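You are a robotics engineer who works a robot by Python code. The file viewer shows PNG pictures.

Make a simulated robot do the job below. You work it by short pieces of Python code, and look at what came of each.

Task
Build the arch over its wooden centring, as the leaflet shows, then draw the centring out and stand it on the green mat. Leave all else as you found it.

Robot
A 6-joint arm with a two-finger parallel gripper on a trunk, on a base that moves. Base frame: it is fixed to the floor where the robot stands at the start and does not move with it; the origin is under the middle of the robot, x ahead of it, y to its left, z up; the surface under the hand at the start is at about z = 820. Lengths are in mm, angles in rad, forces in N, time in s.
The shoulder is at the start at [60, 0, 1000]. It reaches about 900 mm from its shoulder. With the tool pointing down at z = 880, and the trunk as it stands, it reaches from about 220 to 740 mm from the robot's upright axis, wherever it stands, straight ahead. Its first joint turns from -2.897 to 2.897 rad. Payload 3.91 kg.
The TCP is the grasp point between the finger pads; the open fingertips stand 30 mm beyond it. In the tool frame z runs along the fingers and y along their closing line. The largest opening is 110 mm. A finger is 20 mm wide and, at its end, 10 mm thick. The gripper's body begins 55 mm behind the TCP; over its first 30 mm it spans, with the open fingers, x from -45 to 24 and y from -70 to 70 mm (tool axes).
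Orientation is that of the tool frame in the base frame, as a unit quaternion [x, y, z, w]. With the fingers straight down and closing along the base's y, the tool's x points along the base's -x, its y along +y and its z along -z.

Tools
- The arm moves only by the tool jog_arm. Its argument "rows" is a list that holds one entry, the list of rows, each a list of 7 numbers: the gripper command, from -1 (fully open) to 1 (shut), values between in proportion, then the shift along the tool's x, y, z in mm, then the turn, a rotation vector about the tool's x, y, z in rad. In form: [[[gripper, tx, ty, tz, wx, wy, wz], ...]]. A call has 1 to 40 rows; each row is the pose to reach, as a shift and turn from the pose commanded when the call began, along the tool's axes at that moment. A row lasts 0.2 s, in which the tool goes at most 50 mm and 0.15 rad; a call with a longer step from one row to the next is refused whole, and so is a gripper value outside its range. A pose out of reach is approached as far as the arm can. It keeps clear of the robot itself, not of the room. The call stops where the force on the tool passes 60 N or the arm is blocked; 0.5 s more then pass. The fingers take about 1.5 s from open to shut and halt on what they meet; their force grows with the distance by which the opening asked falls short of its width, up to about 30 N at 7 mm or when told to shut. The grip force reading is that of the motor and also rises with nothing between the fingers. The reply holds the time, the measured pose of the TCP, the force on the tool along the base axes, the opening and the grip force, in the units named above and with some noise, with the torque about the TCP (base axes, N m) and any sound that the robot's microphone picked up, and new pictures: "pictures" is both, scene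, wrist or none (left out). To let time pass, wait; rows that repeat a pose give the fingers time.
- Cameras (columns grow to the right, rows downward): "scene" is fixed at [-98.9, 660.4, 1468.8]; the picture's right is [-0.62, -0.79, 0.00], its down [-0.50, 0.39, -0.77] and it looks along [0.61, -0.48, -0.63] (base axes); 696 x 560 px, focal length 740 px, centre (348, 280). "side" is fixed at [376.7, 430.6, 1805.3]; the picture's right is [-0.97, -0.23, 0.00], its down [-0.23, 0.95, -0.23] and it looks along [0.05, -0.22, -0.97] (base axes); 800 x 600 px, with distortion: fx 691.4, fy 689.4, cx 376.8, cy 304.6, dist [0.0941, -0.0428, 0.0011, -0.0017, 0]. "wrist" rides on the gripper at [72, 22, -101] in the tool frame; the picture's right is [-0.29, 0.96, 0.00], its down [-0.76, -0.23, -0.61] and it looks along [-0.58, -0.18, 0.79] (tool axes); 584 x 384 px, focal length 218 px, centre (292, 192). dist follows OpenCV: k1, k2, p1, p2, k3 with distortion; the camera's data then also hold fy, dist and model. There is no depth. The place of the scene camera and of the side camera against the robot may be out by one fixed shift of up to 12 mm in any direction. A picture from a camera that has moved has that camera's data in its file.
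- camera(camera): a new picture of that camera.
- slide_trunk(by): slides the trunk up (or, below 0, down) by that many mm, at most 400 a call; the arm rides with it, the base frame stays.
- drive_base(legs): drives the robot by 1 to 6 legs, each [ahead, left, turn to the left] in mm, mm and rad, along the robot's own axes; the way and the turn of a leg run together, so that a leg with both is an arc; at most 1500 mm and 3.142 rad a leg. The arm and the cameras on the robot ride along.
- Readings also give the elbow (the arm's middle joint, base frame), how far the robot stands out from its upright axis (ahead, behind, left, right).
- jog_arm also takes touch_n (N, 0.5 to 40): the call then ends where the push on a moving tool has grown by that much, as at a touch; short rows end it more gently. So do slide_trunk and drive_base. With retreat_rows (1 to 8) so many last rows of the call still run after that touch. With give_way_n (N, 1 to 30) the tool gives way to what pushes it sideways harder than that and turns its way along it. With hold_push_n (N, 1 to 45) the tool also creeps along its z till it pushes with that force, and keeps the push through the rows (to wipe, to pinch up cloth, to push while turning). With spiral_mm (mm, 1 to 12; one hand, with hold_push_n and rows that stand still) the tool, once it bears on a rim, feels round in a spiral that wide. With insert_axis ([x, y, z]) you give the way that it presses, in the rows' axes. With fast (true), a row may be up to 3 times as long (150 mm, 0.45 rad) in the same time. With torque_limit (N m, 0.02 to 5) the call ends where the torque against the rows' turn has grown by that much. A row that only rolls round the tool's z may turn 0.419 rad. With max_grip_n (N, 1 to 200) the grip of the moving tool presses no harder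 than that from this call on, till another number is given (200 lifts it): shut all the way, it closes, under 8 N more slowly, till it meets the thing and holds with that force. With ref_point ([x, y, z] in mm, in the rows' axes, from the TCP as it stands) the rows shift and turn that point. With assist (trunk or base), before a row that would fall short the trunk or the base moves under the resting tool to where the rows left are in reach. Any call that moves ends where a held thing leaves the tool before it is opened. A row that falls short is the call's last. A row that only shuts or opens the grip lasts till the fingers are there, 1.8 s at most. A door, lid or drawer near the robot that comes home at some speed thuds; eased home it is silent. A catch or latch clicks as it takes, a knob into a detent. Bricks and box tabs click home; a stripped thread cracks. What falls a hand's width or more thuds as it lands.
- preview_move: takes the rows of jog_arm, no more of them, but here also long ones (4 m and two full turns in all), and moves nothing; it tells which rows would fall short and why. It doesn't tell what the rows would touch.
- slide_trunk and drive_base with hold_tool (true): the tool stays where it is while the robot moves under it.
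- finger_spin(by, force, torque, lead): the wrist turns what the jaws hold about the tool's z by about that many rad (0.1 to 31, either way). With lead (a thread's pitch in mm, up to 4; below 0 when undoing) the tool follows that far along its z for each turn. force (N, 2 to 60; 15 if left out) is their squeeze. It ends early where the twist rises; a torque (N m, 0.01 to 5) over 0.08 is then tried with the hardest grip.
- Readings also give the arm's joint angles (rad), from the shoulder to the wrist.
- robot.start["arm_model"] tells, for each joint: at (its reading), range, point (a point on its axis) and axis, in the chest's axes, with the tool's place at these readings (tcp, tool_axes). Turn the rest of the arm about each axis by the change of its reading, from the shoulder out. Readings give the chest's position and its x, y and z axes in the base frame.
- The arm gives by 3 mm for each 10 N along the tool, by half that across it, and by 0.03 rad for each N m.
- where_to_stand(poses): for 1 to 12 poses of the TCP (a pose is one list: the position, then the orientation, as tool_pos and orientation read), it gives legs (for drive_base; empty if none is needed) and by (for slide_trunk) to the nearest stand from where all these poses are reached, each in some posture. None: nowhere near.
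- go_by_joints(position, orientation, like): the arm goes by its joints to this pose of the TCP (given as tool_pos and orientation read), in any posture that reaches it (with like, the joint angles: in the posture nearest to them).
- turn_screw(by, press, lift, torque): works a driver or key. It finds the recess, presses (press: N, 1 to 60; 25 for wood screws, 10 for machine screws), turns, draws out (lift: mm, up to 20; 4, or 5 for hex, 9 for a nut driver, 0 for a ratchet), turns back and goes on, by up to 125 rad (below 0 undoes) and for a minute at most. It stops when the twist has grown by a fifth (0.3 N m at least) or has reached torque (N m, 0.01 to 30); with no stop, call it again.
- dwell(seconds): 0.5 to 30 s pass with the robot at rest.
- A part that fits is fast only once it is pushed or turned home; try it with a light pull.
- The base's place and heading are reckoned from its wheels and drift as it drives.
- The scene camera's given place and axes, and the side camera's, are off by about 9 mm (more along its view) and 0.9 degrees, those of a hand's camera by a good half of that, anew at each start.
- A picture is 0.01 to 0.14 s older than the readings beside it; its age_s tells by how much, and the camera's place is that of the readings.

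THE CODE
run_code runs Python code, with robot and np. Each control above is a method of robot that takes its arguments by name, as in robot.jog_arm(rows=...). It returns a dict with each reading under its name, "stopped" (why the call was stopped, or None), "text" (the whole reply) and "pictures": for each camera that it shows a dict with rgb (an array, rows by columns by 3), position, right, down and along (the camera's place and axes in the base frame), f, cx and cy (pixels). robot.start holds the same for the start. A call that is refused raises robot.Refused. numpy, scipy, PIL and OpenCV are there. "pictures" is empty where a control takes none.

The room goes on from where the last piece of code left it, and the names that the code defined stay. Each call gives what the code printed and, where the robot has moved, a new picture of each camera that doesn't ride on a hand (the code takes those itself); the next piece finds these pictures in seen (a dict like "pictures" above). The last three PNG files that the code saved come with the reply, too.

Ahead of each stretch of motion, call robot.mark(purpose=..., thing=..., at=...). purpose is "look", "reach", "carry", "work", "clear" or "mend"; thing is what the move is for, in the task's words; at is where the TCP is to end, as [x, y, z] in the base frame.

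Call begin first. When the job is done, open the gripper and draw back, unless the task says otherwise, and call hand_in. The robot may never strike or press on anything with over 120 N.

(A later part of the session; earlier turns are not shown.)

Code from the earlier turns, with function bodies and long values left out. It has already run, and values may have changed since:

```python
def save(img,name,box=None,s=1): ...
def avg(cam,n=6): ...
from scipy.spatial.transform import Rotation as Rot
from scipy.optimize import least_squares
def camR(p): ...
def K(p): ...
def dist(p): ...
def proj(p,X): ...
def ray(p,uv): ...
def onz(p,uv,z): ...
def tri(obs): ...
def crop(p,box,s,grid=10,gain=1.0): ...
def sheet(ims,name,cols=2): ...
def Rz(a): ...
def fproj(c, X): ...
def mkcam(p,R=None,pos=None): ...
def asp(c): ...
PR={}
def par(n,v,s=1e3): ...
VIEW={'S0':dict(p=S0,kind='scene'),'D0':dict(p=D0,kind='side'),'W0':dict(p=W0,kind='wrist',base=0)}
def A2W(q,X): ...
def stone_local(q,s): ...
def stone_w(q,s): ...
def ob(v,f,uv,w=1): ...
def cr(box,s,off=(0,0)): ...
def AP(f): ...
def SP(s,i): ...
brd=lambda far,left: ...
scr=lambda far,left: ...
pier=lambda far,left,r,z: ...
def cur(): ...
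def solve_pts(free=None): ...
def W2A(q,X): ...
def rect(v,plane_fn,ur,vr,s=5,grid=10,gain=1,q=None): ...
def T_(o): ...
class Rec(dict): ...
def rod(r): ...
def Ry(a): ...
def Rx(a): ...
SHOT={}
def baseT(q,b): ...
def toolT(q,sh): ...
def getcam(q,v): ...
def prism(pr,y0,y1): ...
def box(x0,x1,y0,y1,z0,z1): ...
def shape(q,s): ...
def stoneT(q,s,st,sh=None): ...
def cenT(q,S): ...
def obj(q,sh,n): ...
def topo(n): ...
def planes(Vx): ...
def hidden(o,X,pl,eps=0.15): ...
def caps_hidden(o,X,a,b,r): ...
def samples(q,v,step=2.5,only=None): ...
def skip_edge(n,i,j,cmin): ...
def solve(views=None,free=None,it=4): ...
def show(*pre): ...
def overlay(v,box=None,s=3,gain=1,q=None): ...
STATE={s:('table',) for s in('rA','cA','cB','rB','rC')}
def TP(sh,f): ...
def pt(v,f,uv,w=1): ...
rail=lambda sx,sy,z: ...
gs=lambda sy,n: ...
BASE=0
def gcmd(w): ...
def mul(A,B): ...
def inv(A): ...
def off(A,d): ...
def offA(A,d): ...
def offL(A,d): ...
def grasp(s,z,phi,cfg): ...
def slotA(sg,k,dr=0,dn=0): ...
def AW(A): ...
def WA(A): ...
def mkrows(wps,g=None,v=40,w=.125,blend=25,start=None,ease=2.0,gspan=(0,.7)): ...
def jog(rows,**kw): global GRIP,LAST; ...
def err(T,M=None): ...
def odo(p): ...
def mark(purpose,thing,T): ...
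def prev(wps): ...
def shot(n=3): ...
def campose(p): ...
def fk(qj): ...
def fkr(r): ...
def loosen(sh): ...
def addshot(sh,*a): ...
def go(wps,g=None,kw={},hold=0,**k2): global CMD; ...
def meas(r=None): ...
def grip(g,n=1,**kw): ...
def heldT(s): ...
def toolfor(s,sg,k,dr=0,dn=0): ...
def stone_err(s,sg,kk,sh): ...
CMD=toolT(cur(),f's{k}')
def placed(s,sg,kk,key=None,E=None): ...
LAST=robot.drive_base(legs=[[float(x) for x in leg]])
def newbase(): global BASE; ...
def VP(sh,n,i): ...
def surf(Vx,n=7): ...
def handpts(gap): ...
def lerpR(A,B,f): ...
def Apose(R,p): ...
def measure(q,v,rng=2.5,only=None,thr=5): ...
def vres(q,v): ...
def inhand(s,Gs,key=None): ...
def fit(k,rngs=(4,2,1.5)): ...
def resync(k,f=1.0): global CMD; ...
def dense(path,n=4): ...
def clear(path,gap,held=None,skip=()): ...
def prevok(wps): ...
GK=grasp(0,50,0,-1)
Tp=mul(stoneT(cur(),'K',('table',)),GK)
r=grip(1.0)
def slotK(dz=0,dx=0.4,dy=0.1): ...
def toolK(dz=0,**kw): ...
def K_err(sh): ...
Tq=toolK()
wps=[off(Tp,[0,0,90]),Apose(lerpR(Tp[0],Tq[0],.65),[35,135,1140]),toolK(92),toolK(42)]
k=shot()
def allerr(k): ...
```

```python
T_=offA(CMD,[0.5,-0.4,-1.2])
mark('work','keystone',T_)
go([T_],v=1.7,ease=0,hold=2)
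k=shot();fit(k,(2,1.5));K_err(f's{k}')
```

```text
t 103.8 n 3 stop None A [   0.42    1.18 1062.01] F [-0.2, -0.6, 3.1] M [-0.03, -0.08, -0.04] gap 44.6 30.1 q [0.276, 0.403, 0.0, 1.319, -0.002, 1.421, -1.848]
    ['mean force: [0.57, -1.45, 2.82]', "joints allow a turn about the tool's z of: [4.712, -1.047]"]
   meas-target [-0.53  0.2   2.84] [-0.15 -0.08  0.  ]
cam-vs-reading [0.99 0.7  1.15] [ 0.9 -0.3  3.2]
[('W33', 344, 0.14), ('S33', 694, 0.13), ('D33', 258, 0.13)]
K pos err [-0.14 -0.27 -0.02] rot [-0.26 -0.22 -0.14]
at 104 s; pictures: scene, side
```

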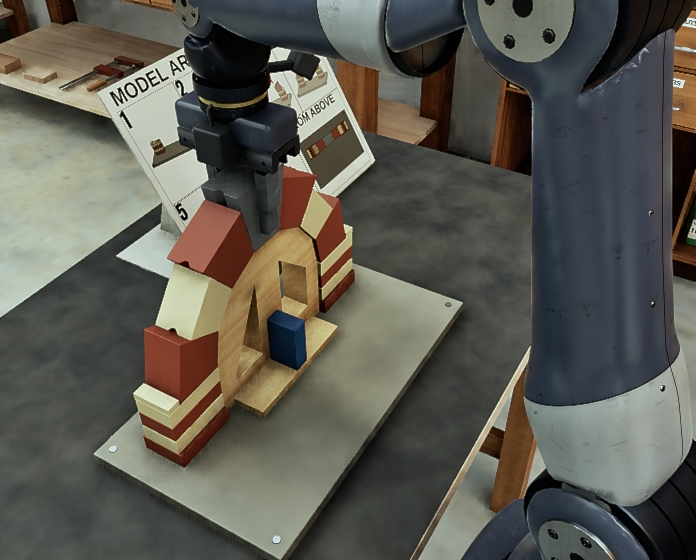

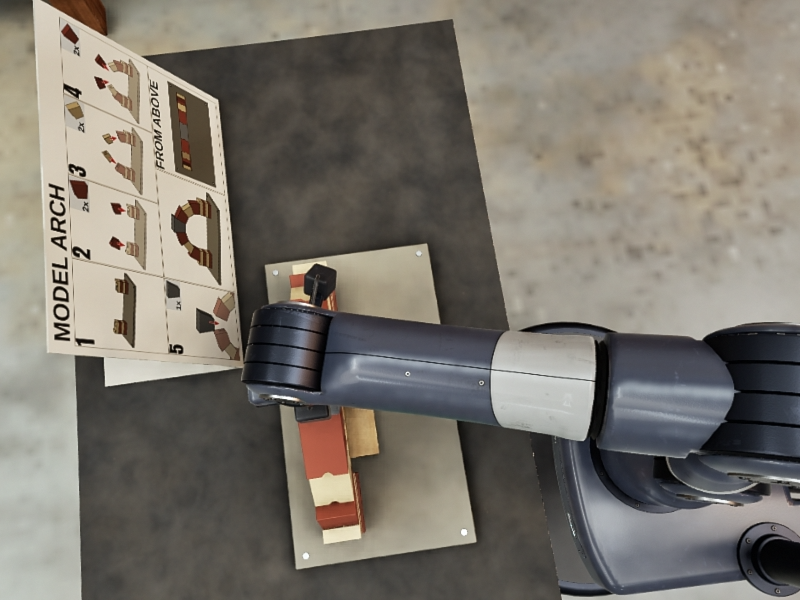

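```python
def ik(T,q0,dz=0):
    B=baseT(cur(),BASE);C=mul(B,(np.array(LAST['chest axes']).T,np.array(LAST['chest position'])+[0,0,dz]));Tc=mul(inv(C),T);idx=[0,1,3,4,5,6]
    def f(x):
        qq=np.zeros(7);qq[idx]=x;R,t=fk(qq);return np.r_[t-Tc[1],200*Rot.from_matrix(R@Tc[0].T).as_rotvec()]
    s=least_squares(f,np.array(q0)[idx]);qq=np.zeros(7);qq[idx]=s.x;return qq
GH=grasp(-47.5,50,np.radians(-32),-1)
C0=cenT(cur(),SHOT[f's{k}']);Th=mul(C0,GH);print(WA(Th))
Cm=AW((np.eye(3),np.array([22,480,PR['zt'][0]+2])));Tm=mul(Cm,GH)
seq=[offL(Th,[0,0,-50]),Th,offA(Th,[-45,0,0]),offA(Th,[-85,0,0]),offA(Th,[-90,60,30]),offA(Th,[-90,125,30]),offA(Th,[-90,190,30]),offA(Th,[-90,290,30]),off(Tm,[0,0,35]),Tm]
for dz in(0,-110):
    qq=np.array([.5,0.2,0,2,0.5,0.5,-1]);print(dz)
    for T in seq: qq=ik(T,qq,dz);print('  ',WA(T)[1].round(),qq)
R_,t_=WA(stoneT(cur(),'K',STATE['K'],f's{k}'));placed('K',0,0,E=(R_,t_))
T1=Apose(Th[0],[-105,0,1095])
wps=[off(CMD,[0,0,88]),Apose(lerpR(CMD[0],Th[0],.45),[-80,0,1140]),T1]
rows=mkrows(wps,start=CMD);clear(dense(mkrows.path+[off(T1,[0,0,-110]),offL(Th,[0,0,-50]),Th]),66);prevok(wps)
clear([Th],20);clear([Th],46)
```

```text
(array([[-0.85, -0.  ,  0.53],
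       [-0.  ,  1.  ,  0.  ],
       [-0.53,  0.  , -0.85]]), array([-47.56,  -0.07, 885.9 ]))
0
   [-74.  -0. 928.] [ 0.46  0.24  0.    2.12  0.73  0.37 -1.1 ]
   [-48.  -0. 886.] [ 0.42  0.41  0.    2.08  1.04  0.26 -1.4 ]
   [-93.  -0. 886.] [ 0.5   0.33  0.    2.2   1.2   0.28 -1.62]
   [-133.   -0.  886.] [ 0.58  0.27  0.    2.3   1.28  0.31 -1.79]
   [-138.   60.  916.] [ 0.33  0.07  0.    2.36  0.8   0.25 -1.08]
   [-138.  125.  916.] [-0.01  0.04  0.    2.39 -0.03  0.15  0.03]
   [-138.  190.  916.] [-0.36  0.08  0.    2.36 -0.82  0.25  1.1 ]
   [-138.  290.  916.] [-0.75  0.21  0.    2.21 -0.93  0.46  1.54]
   [-25. 480. 908.] [-0.89  0.68  0.    1.51 -0.69  0.7   1.37]
   [-25. 480. 873.] [-0.89  0.75  0.    1.53 -0.77  0.63  1.46]
-110
   [-74.  -0. 928.] [ 0.46  0.01  0.    1.94  0.37  0.72 -0.69]
   [-48.  -0. 886.] [ 0.42  0.14  0.    1.95  0.42  0.57 -0.73]
   [-93.  -0. 886.] [ 0.5   0.03  0.    2.06  0.47  0.6  -0.84]
   [-133.   -0.  886.] [ 0.58 -0.07  0.    2.15  0.51  0.64 -0.94]
   [-138.   60.  916.] [ 0.33 -0.23  0.    2.16  0.28  0.69 -0.51]
   [-138.  125.  916.] [-0.01 -0.27  0.    2.19 -0.01  0.66  0.01]
   [-138.  190.  916.] [-0.36 -0.23  0.    2.16 -0.29  0.7   0.53]
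   [-138.  290.  916.] [-0.75 -0.06  0.    2.04 -0.52  0.8   1.04]
   [-25. 480. 908.] [-0.89  0.52  0.    1.39 -0.54  0.93  1.14]
   [-25. 480. 873.] [-0.89  0.56  0.    1.44 -0.58  0.85  1.21]
84 [(('f', 'cen'), (5.3, 83)), (('f', 'foot'), (8.9, 83)), (('f', 'K'), (9.2, 0)), (('f', 'rD'), (15.0, 0)), (('f', 'rC'), (16.9, 0)), (('f', 'board'), (19.3, 83)), (('f', 'handle'), (22.9, 77)), (('mot', 'cen'), (23.5, 83))]
every row is in reach
1 [(('f', 'handle'), (-0.0, 0)), (('f', 'cen'), (5.3, 0)), (('f', 'foot'), (8.9, 0)), (('f', 'board'), (19.3, 0)), (('mot', 'cen'), (23.5, 0))]
1 [(('f', 'cen'), (5.3, 0)), (('f', 'foot'), (8.9, 0)), (('f', 'handle'), (13.0, 0)), (('f', 'board'), (19.3, 0)), (('mot', 'cen'), (23.5, 0))]
at 104 s; pictures: scene, side
```

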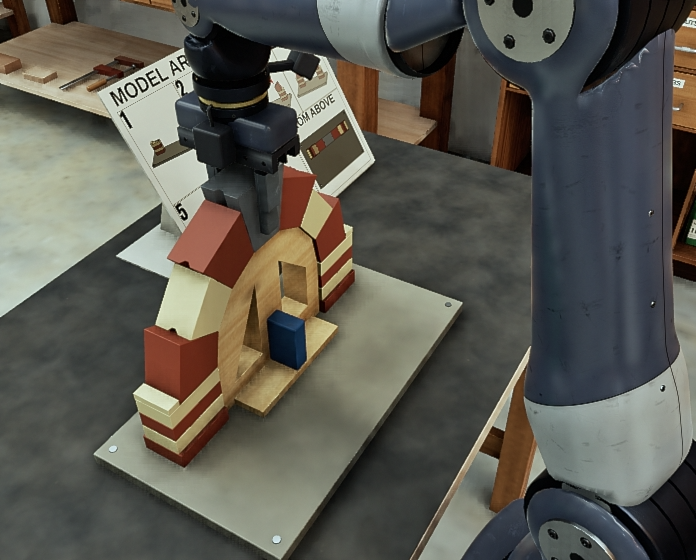

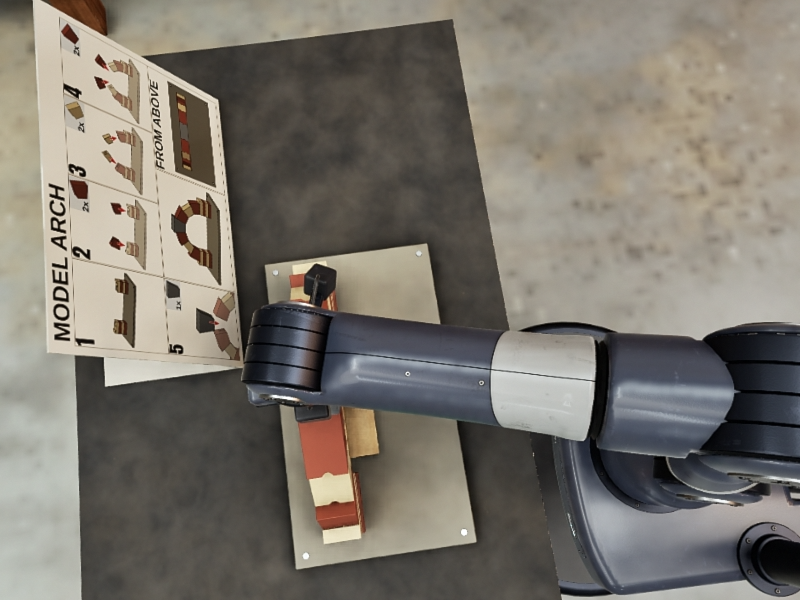

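```python
mark('clear','keystone',wps[0])
grip(gcmd(72))
mark('reach','centring handle',Th)
go(wps,g=gcmd(48),gspan=(.55,1))
LAST=robot.slide_trunk(by=-110);print(LAST['text']);CMD=off(CMD,[0,0,-110])
for s,sg,kk in(('rD',1,2),('rC',-1,2),('cA',1,1),('cB',-1,1),('rB',1,0),('rA',-1,0)): placed(s,sg,kk,key='u'+s,E=WA(stoneT(cur(),s,STATE[s])))
k=shot();fit(k,(4,2,1.5));K_err(f's{k}');allerr(k);show('c_x','c_y',f's{k}');print(err(CMD,toolT(cur(),f's{k}')))
overlay(f'W{k}',s=2.5,gain=1.3).save('a.png')
```

```text
t 105.0 n 1 stop None A [   0.16    0.66 1061.08] F [0.4, 0.6, 0.5] M [0.0, 0.0, -0.03] gap 71.9 0.0 q [0.276, 0.405, 0.0, 1.316, -0.003, 1.424, -1.85]
    ['mean force: [-0.2, -0.48, -0.18]', "joints allow a turn about the tool's z of: [4.712, -1.047]"]
t 109.7 n 18 stop None A [-105.95   -0.17 1095.43] F [-0.2, 1.1, 0.8] M [0.02, 0.03, 0.0] gap 47.7 0.1 q [0.525, -0.145, 0.0, 1.89, 0.34, 0.927, -0.668]
    ["joints allow a turn about the tool's z of: [3.665, -2.269]"]
   meas-target [-0.95 -0.17  0.43] [-0.2  -0.29 -0.12]
clock: 111.6
tool_pos: [365.7, 330.3, 984.4]
orientation: [-0.176, 0.945, 0.05, 0.272]
wrist_force: [0.8, 0.3, 1.2]
moment: [-0.05, 0.03, 0.03]
finger_gap: 47.7
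finger_force: 0.1
joint angles: [0.524, -0.145, 0.0, 1.888, 0.339, 0.929, -0.667]
elbow: [-59.2, 345.2, 1245.2]
trunk travel left (down, up): [-330.0, 260.0]
robot x, y, heading: [-32.5, 307.6, 0.368]
stands out: [405.0, 296.0, 296.0, 296.0]
chest position: [-32.2, 308.1, 889.6]
chest axes: [[0.934, 0.3572, 0.0], [-0.3572, 0.934, -0.0003], [-0.0002, 0.0003, 1.0]]
cam-vs-reading [ 0.41 -0.74  1.54] [-0.7 -2.5  1.9]
[('W34', 440, 0.14), ('S34', 634, 0.11), ('D34', 523, 0.13)]
K pos err [-0.18 -0.05  0.24] rot [-0.02  0.14 -0.07]
rB in slot frame: radial,lateral,normal [ 0.26 -0.1   0.62] at rib [ 0.26 -0.18  0.57] rot deg [ 0.06  0.14 -0.24]
cA in slot frame: radial,lateral,normal [ 0.01 -0.59  0.57] at rib [ 0.01 -0.48  0.76] rot deg [-0.07 -0.54  0.33]
rD in slot frame: radial,lateral,normal [ 0.25 -0.19 -0.06] at rib [ 0.25 -0.1   0.19] rot deg [ 0.3  -0.71  0.25]
rC in slot frame: radial,lateral,normal [ 0.03  0.49 -0.  ] at rib [0.03 0.51 0.14] rot deg [ 0.02 -0.41  0.07]
cB in slot frame: radial,lateral,normal [-0.19 -0.21  1.03] at rib [-0.19 -0.24  1.14] rot deg [-0.3  -0.33 -0.07]
rA in slot frame: radial,lateral,normal [1.04 0.03 0.25] at rib [1.04 0.16 0.33] rot deg [ 0.01 -0.24  0.37]
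c_yaw=0.0010±0.0002, c_x=-0.07±0.03, c_y=-0.02±0.03, s34_t0=-0.03±0.19, s34_r0=0.0003±0.0005, s34_t1=0.65±0.17, s34_r1=-0.0017±0.0008, s34_t2=-0.01±0.16, s34_r2=0.0007±0.0008
(array([-1.4 ,  0.61,  1.07]), array([-0.16, -0.33, -0.07]))
at 112 s; pictures: scene, side, a.png
```

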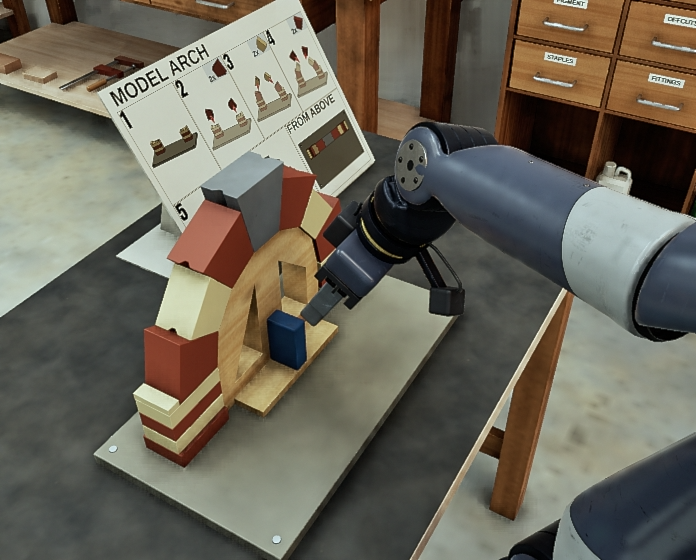

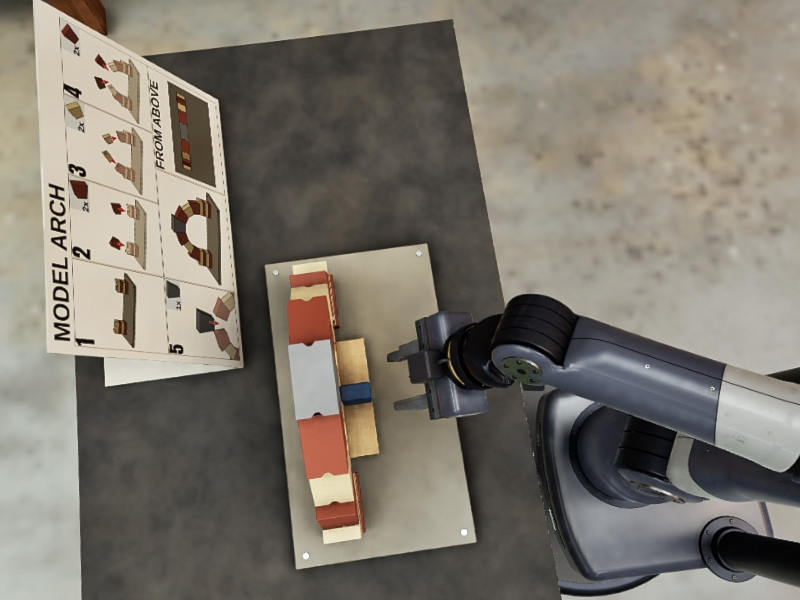

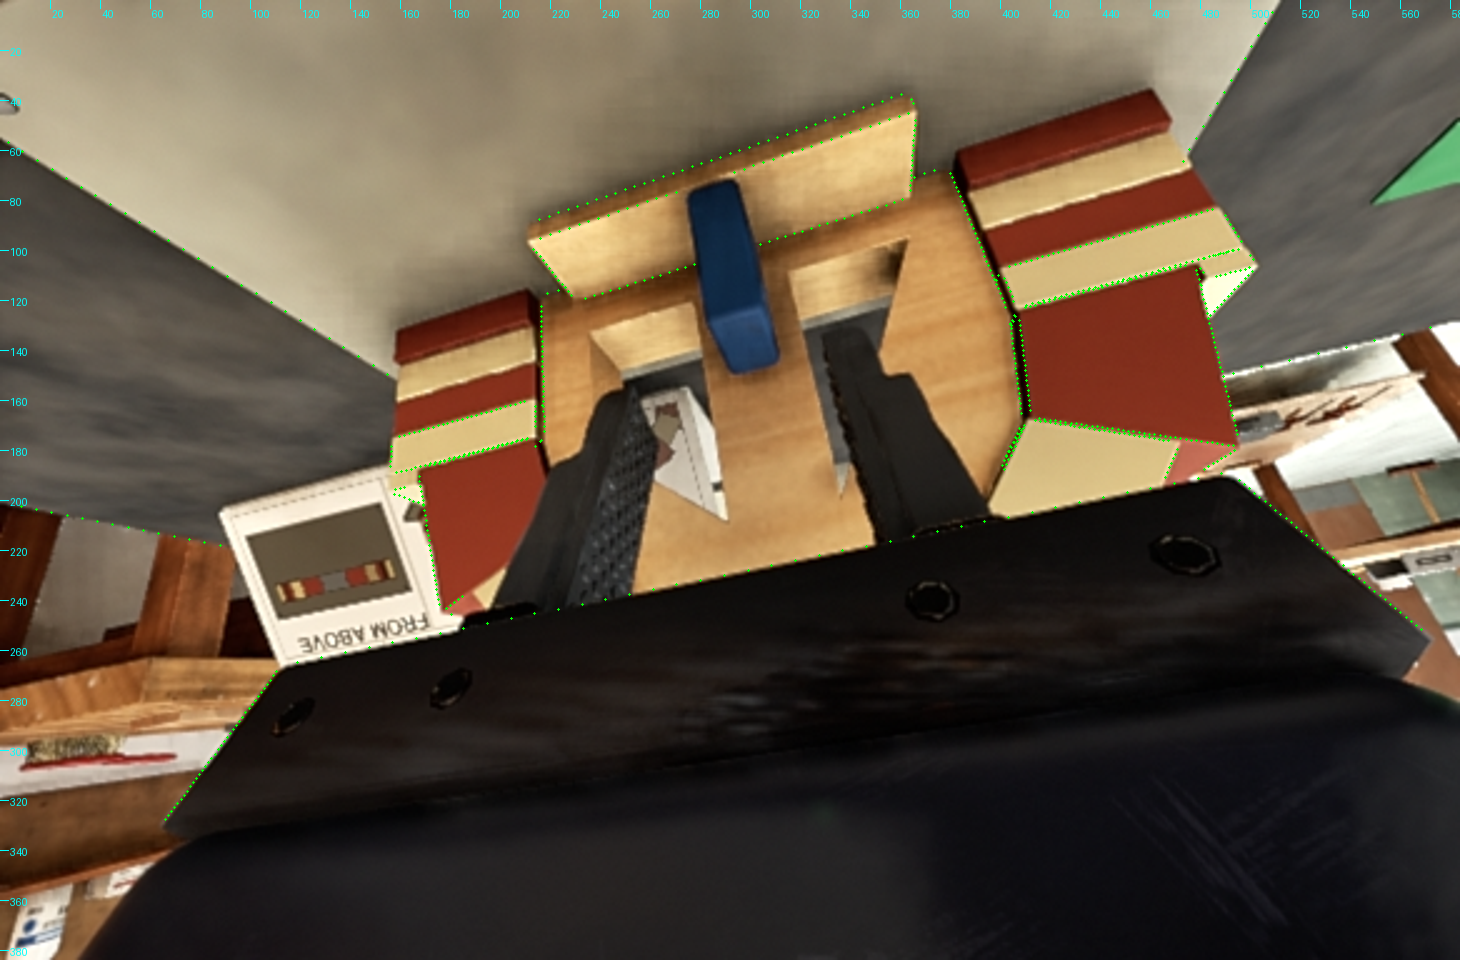

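```python
resync(k,.8)
go([offL(Th,[0,0,-55]),Th],v=22,ease=2.5,g=gcmd(40))
placed('cen',0,0,E=WA(C0))
for i in range(2): PR[f'pcen_r{i}'][2]=.001
PR['pcen_t2'][2]=.1
k=shot();fit(k,(3,2,1.5));show('pcen',f's{k}')
C0=cenT(cur(),SHOT[f's{k}']);Th=mul(C0,GH);print(err(Th,toolT(cur(),f's{k}')))
overlay(f'W{k}',s=2.5,gain=1.3).save('a.png')
```

```text
t 113.5 n 8 stop None A [-47.76   0.41 885.49] F [-0.4, -0.2, -0.9] M [0.0, 0.01, 0.02] gap 40.6 0.1 q [0.428, 0.145, 0.0, 1.957, 0.429, 0.571, -0.738]
    ["joints allow a turn about the tool's z of: [3.665, -2.269]"]
   meas-target [-0.19  0.48 -0.41] [ 0.22  0.   -0.07]
cam-vs-reading [0.01 0.24 0.84] [-2.4 -5.9  0.3]
[('W35', 319, 0.11), ('S35', 607, 0.11), ('D35', 499, 0.13)]
pcen_t0=-0.16±0.12, pcen_r0=0.0000±0.0009, pcen_t1=0.07±0.09, pcen_r1=-0.0000±0.0010, pcen_t2=-0.00±0.10, pcen_r2=-0.0009±0.0013, s35_t0=0.47±0.17, s35_r0=0.0011±0.0008, s35_t1=-0.23±0.17, s35_r1=0.0007±0.0014, s35_t2=-0.49±0.14, s35_r2=-0.0006±0.0009
(array([ 0.34, -0.03, -0.9 ]), array([ 0.29,  0.02, -0.05]))
at 114 s; pictures: scene, side, a.png
```

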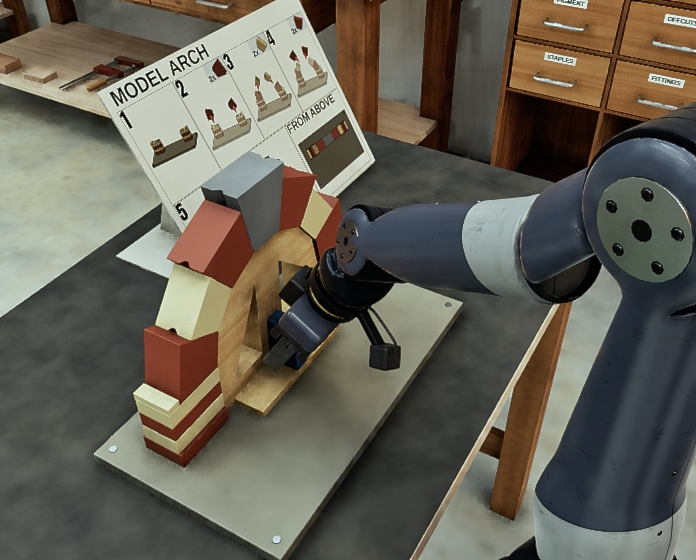

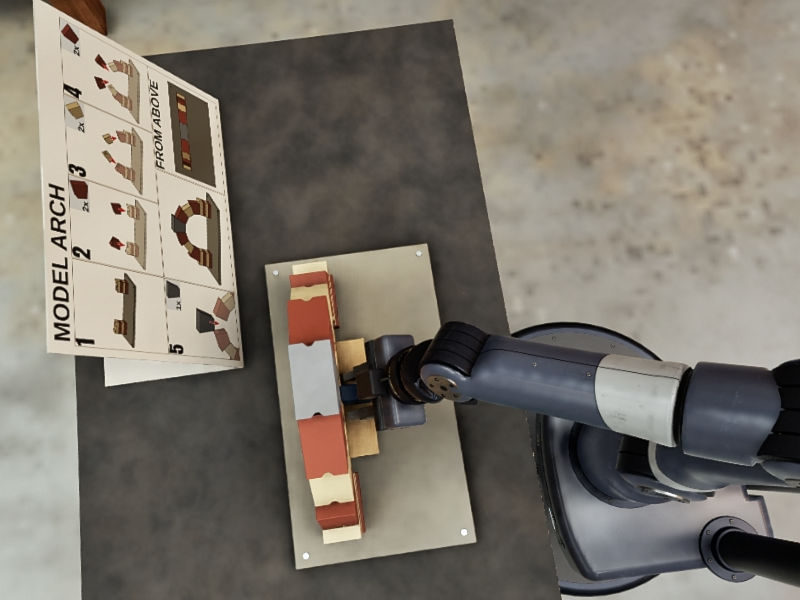

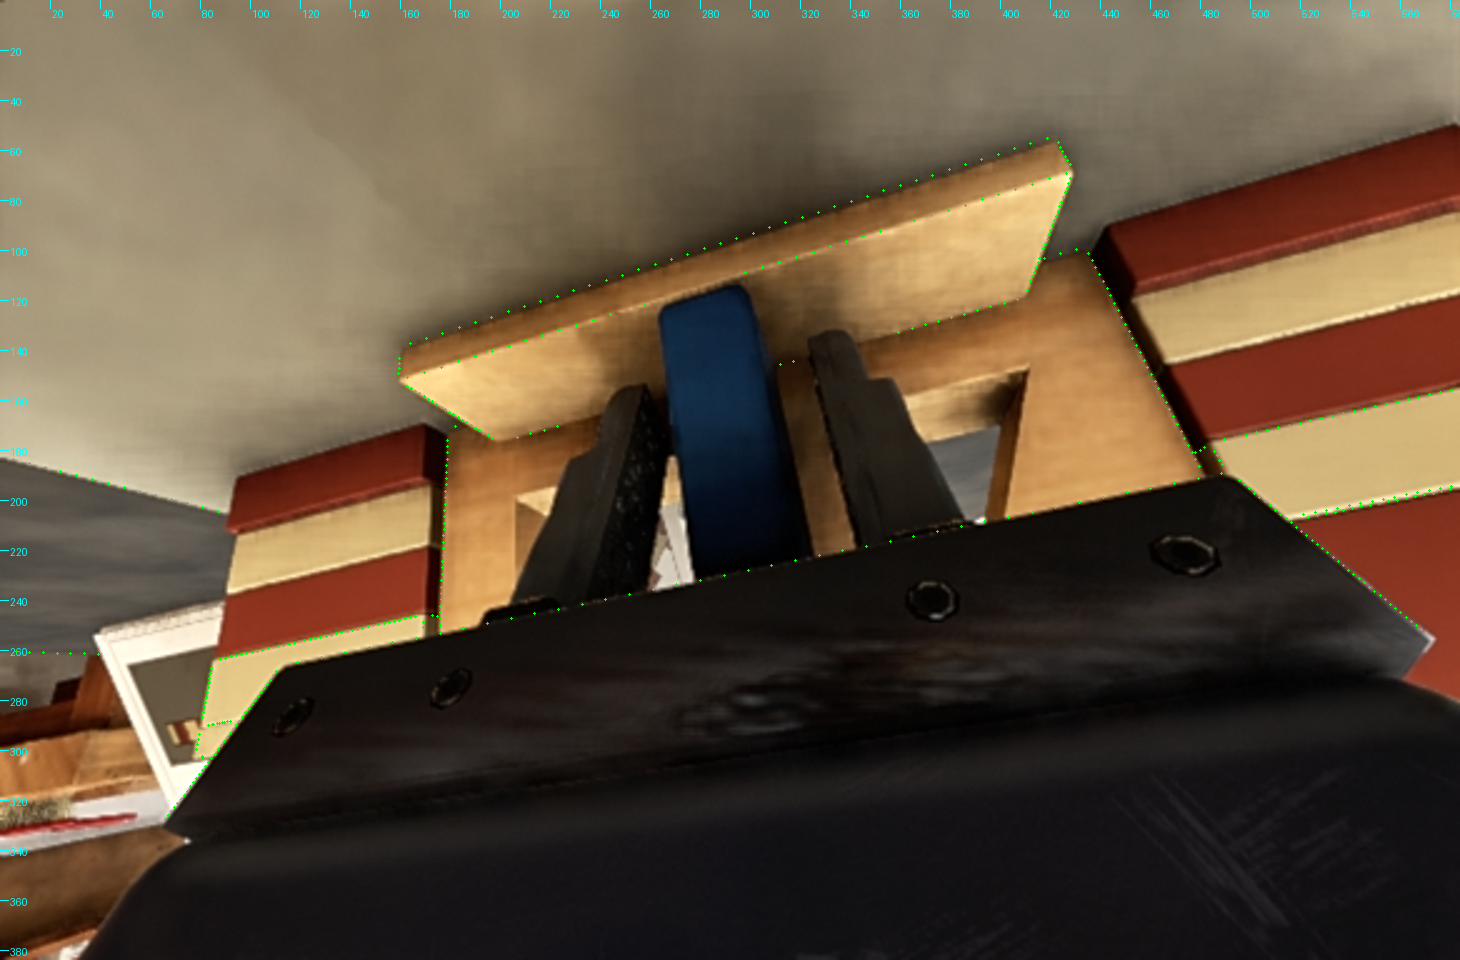

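```python
r=grip(1.0)
assert 17<r['finger_gap']<23
CMD0=CMD;Rp=Rz(PR['psi'][0]);Rfix=Rp@Rx(np.radians(-.15))@Rp.T@CMD0[0]
def pull(d,dy=0,dz=-0.9): return offA((Rfix,CMD0[1]),[-d,dy,dz])
mark('work','centring',pull(85))
go([pull(1.5),pull(14)],v=2,blend=0,ease=1.5,kw=dict(touch_n=12))
inhand('cen',offL(GH,[0,0,.9]))
for s,sg,kk in(('rD',1,2),('rC',-1,2),('cA',1,1),('cB',-1,1),('K',0,0)): placed(s,sg,kk,key='v'+s,E=WA(stoneT(cur(),s,STATE[s])))
k=shot();fit(k,(3,2,1.5));K_err(f's{k}');allerr(k)
def cen_err(k):
    M=WA(cenT(cur(),SHOT[f's{k}']));print('cen',(M[1]-[0,0,PR['zb'][0]]).round(2),(Rot.from_matrix(M[0]).as_rotvec()*57.3).round(2))
cen_err(k)
sheet([crop(VIEW[f'S{k}']['p'],(120,130,400,480),3.5),crop(VIEW[f'D{k}']['p'],(250,240,450,570),3.7)],'a.png')
```

```text
t 114.4 n 1 stop None A [-47.3   -0.42 883.91] F [-0.1, -1.0, 0.5] M [0.01, 0.09, 0.05] gap 22.3 29.7 q [0.426, 0.145, 0.0, 1.958, 0.426, 0.565, -0.737]
    ['mean force: [0.45, 0.28, 0.11]', "joints allow a turn about the tool's z of: [3.665, -2.269]"]
t 116.7 n 9 stop None A [-61.61  -0.76 885.99] F [2.8, 1.6, 3.2] M [-0.01, 0.12, -0.02] gap 22.3 29.8 q [0.447, 0.112, 0.0, 1.993, 0.438, 0.572, -0.766]
    ["joints allow a turn about the tool's z of: [3.665, -2.269]"]
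   meas-target [-0.04 -0.71  0.99] [ 0.13  0.2  -0.  ]
cam-vs-reading [ 0.   -0.66  1.94] [-0.2  1.5  1.7]
[('W36', 312, 0.11), ('S36', 691, 0.16), ('D36', 530, 0.15)]
K pos err [-0.58 -0.14  0.39] rot [-0.07  0.03 -0.19]
rB in slot frame: radial,lateral,normal [ 0.18 -0.19  0.74] at rib [ 0.18 -0.22  0.66] rot deg [ 0.03  0.24 -0.08]
cA in slot frame: radial,lateral,normal [-0.21 -0.73  0.5 ] at rib [-0.21 -0.6   0.66] rot deg [-0.11 -0.47  0.39]
rD in slot frame: radial,lateral,normal [-0.11  0.03 -0.07] at rib [-0.11  0.03  0.18] rot deg [ 0.28 -0.7  -0.01]
rC in slot frame: radial,lateral,normal [ 0.1   0.33 -0.4 ] at rib [ 0.1   0.3  -0.18] rot deg [-0.02 -0.65 -0.09]
cB in slot frame: radial,lateral,normal [ 0.13 -0.24  0.88] at rib [ 0.13 -0.33  0.97] rot deg [-0.31 -0.25 -0.28]
rA in slot frame: radial,lateral,normal [1.06 0.09 0.36] at rib [1.06 0.25 0.46] rot deg [ 0.15 -0.31  0.48]
cen [-14.19  -0.51   0.12] [-0.12 -0.11 -0.14]
at 117 s; pictures: scene, side, a.png
```

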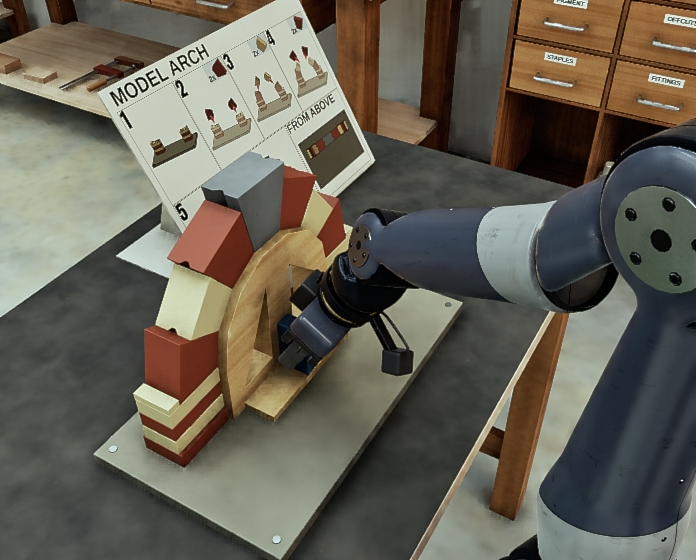

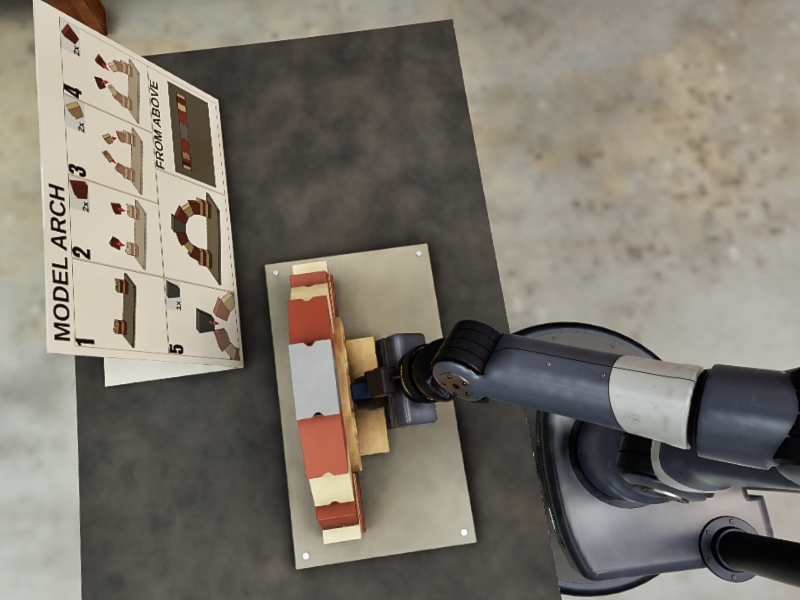

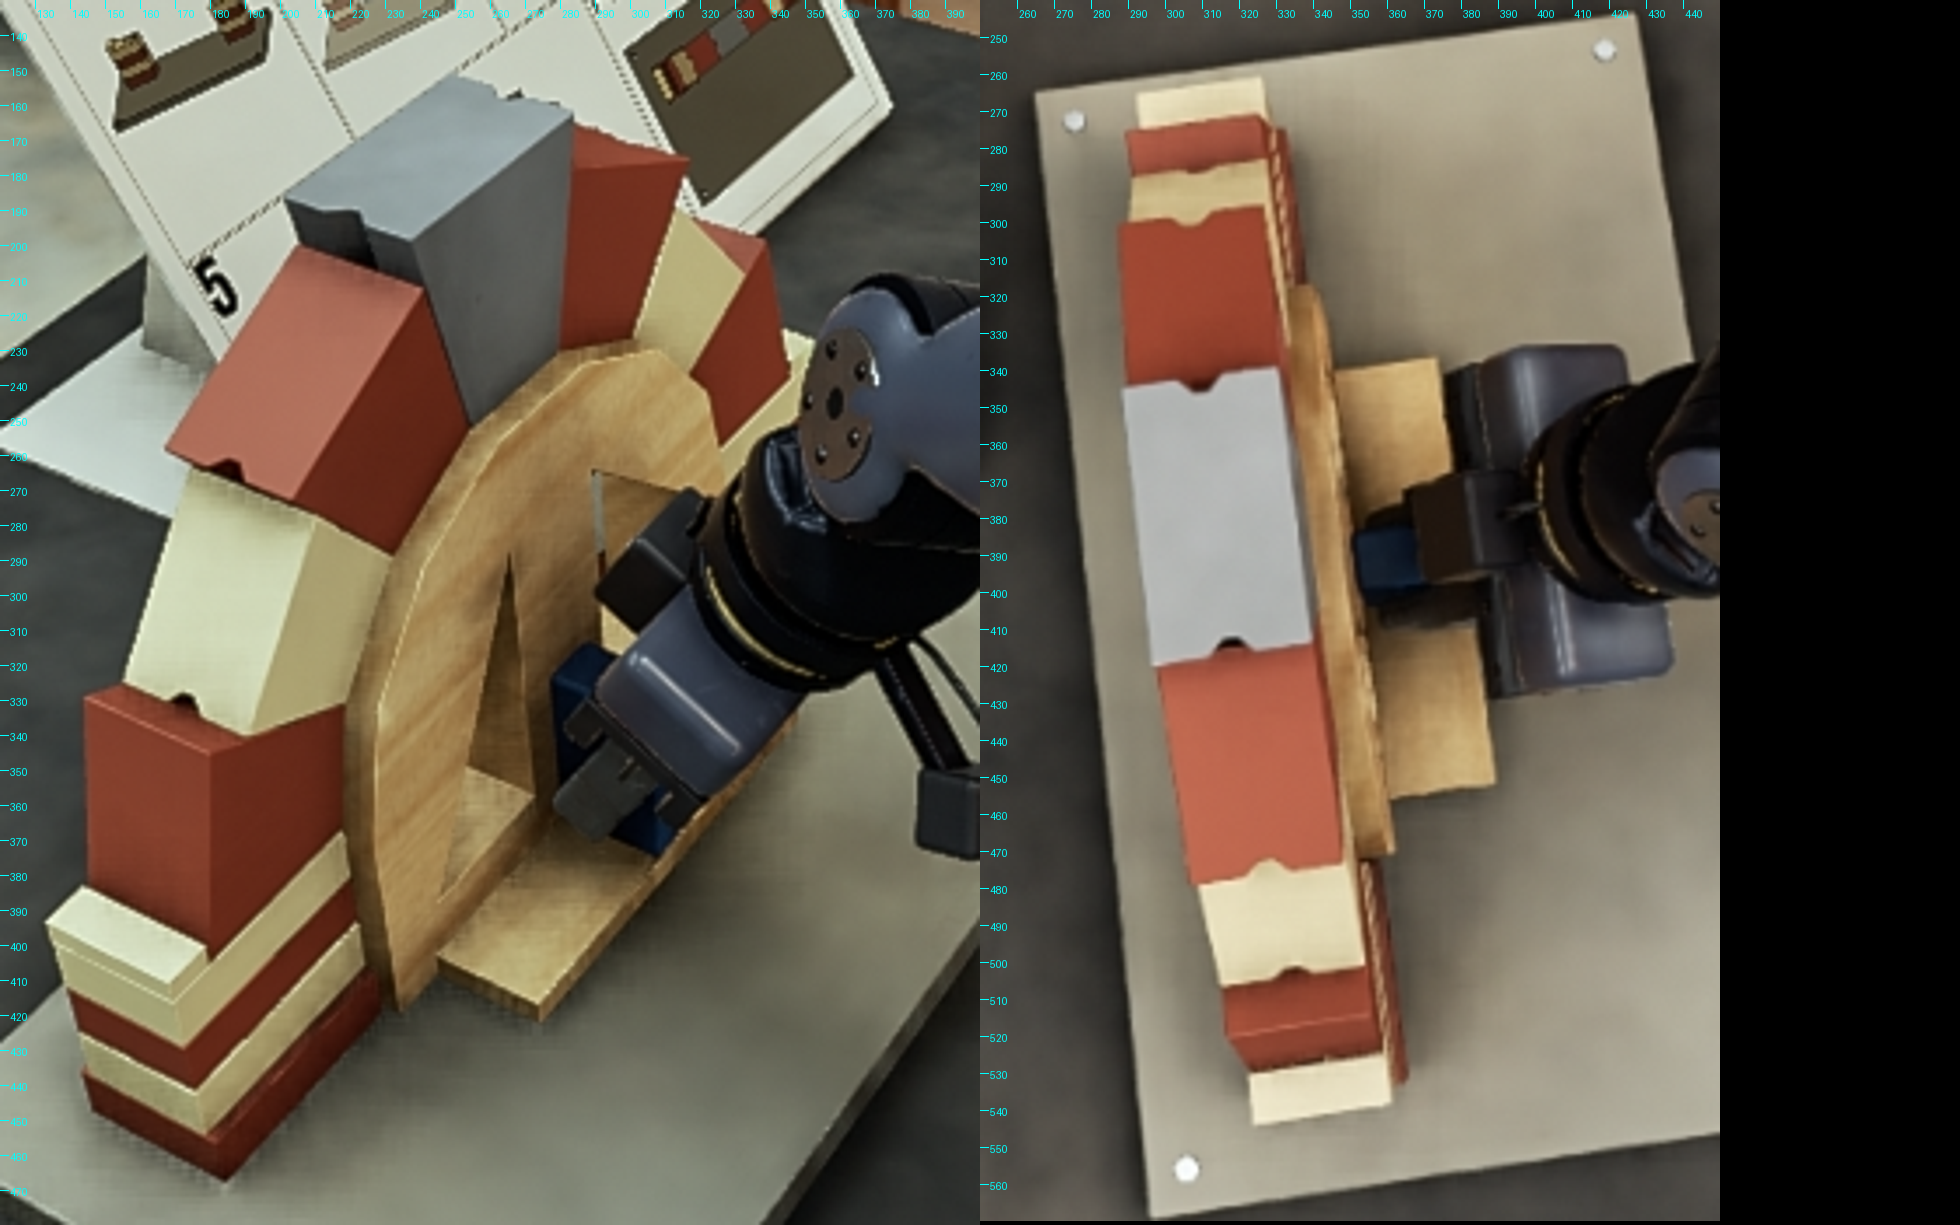

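```python
rows=mkrows([pull(18,.35),pull(46,.4)],start=CMD,v=2.5,blend=0,ease=0)
P0=CMD
for d in(50,56,63,71,78,83,85):
    R,t=pull(d,.4);rows.append([1.0]+(P0[0].T@(t-P0[1])).tolist()+[0,0,0])
r=jog(rows,pictures='wrist',touch_n=12);CMD=pull(85,.4) if r['stopped'] is None else meas()
for s in('rD','rC','cA','cB','K','rA','rB'): placed(s,0,0,key='w'+s,E=WA(stoneT(cur(),s,STATE[s])))
k=shot();fit(k,(3,2,1.5));K_err(f's{k}');allerr(k);cen_err(k)
sheet([crop(VIEW[f'S{k}']['p'],(120,130,400,480),3.5),crop(VIEW[f'D{k}']['p'],(250,240,450,570),3.7)],'b.png')
```

```text
t 121.3 n 20 stop None A [-132.94    0.8   884.74] F [2.6, 0.9, 1.1] M [-0.16, 0.12, 0.05] gap 22.3 30.1 q [0.585, -0.066, 0.0, 2.157, 0.515, 0.641, -0.942]
    ["joints allow a turn about the tool's z of: [3.84, -2.094]"]
cam-vs-reading [1.35 0.24 0.93] [0.8 0.  3. ]
[('W37', 329, 0.12), ('S37', 825, 0.13), ('D37', 631, 0.15)]
K pos err [-0.85 -0.07  0.36] rot [-0.13  0.09 -0.17]
rB in slot frame: radial,lateral,normal [-0.28 -0.52  1.09] at rib [-0.28 -0.52  0.86] rot deg [-0.15  0.65 -0.  ]
cA in slot frame: radial,lateral,normal [-0.09 -0.6   0.42] at rib [-0.1  -0.51  0.61] rot deg [-0.09 -0.55  0.26]
rD in slot frame: radial,lateral,normal [-0.41  0.15  0.14] at rib [-0.41  0.08  0.23] rot deg [ 0.01 -0.27 -0.2 ]
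rC in slot frame: radial,lateral,normal [-0.24  0.35 -0.12] at rib [-0.24  0.23 -0.04] rot deg [ 0.12 -0.25 -0.35]
cB in slot frame: radial,lateral,normal [ 0.09 -0.44  0.77] at rib [ 0.09 -0.43  0.83] rot deg [-0.37 -0.17  0.04]
rA in slot frame: radial,lateral,normal [1.36 0.   0.21] at rib [1.36 0.15 0.42] rot deg [ 0.11 -0.6   0.41]
cen [-85.26   0.57  -0.04] [-0.08 -0.06  0.1 ]
at 121 s; pictures: scene, side, b.png
```

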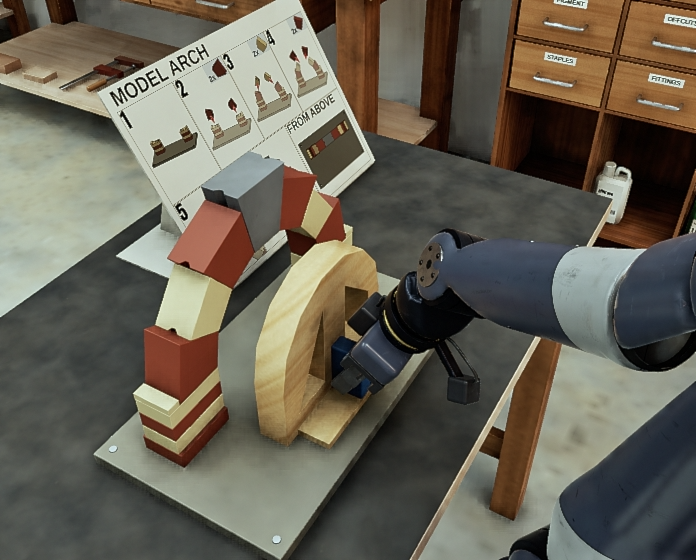

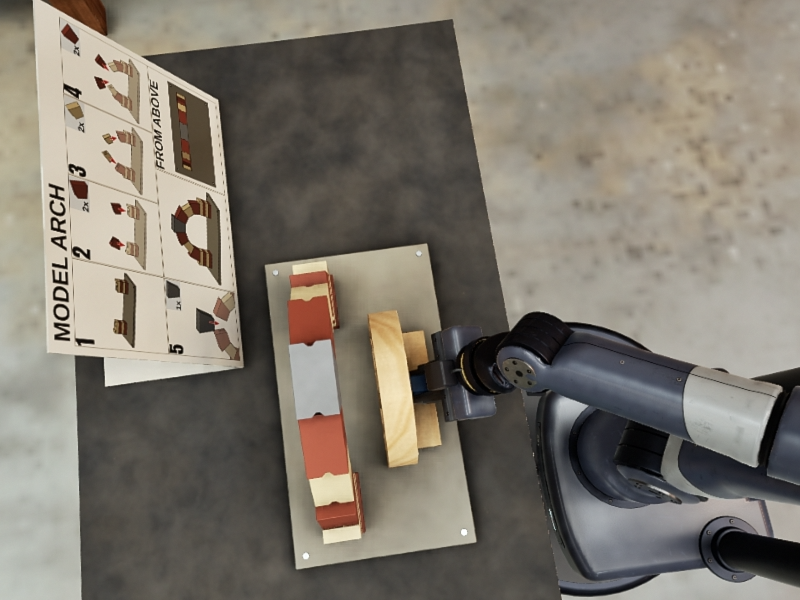

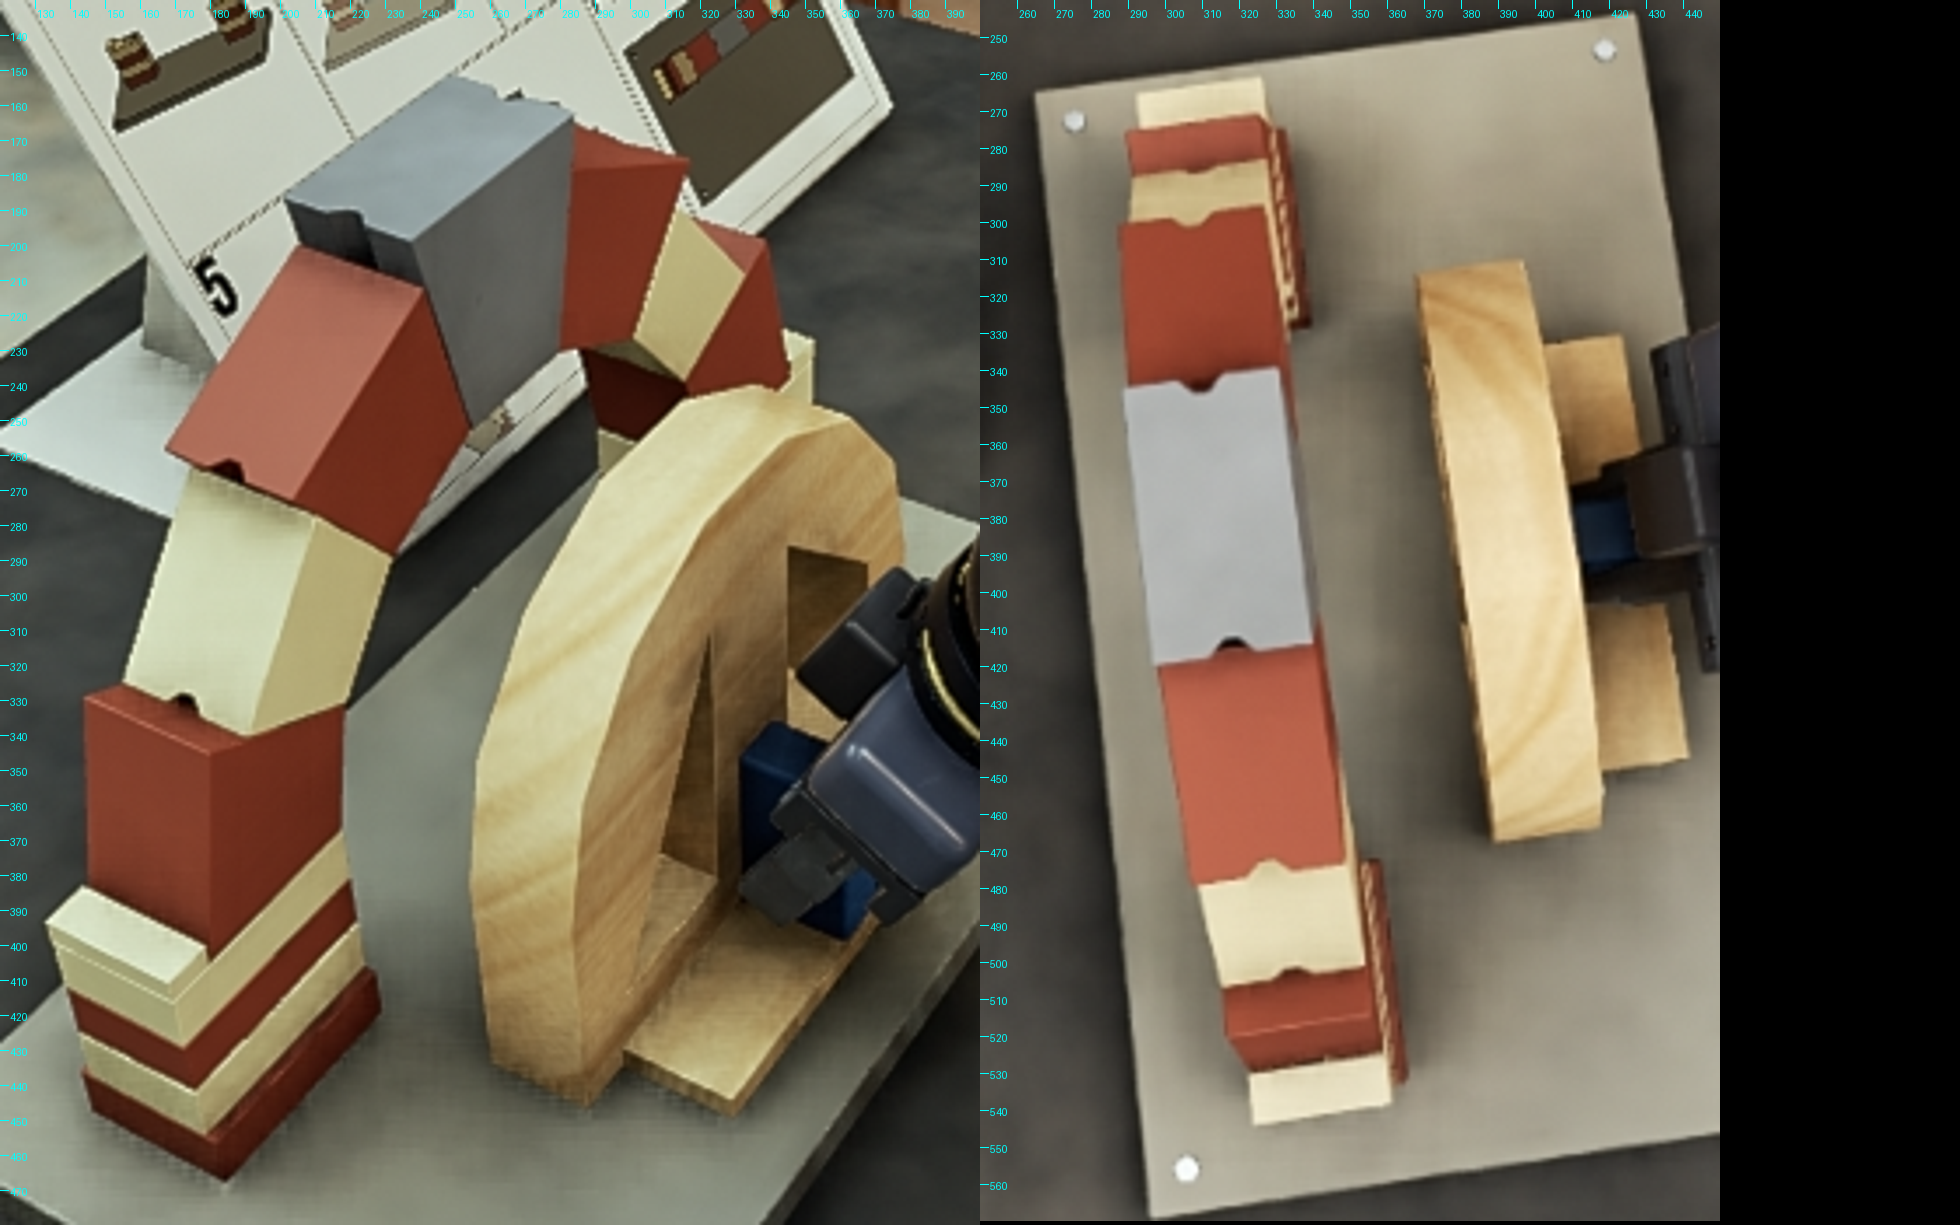

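```python
Tm=mul(Cm,inv(heldT('cen')))
mark('carry','centring',Tm)
go([offA(CMD,[-3,3,14])],v=6,ease=1)
inhand('cen',inv(heldT('cen')),key='h2cen');PR['h2cen_r1'][2]=.05
k=shot();fit(k,(4,2,1.5));cen_err(k);show('h2cen')
overlay(f'S{k}',(120,130,500,480),3.5).save('c.png')
```

```text
t 122.4 n 4 stop None A [-137.2     4.94  899.2 ] F [0.3, 0.3, -4.0] M [-0.08, 0.18, 0.03] gap 22.3 30.4 q [0.581, -0.11, 0.0, 2.14, 0.469, 0.695, -0.887]
    ["joints allow a turn about the tool's z of: [3.84, -2.094]"]
   meas-target [-1.62  1.59  0.2 ] [ 0.11  0.28 -0.01]
cam-vs-reading [-1.25  2.68  1.28] [ 0.6 -3.4 -0.3]
[('W38', 333, 0.15), ('S38', 826, 0.12), ('D38', 650, 0.15)]
cen [-89.73   3.39  13.62] [-0.03  0.23  0.08]
h2cen_t0=0.07±0.12, h2cen_r0=0.0015±0.0012, h2cen_t1=-0.07±0.07, h2cen_r1=0.0015±0.0011, h2cen_t2=-0.05±0.21, h2cen_r2=0.0012±0.0011
at 122 s; pictures: scene, side, c.png
```

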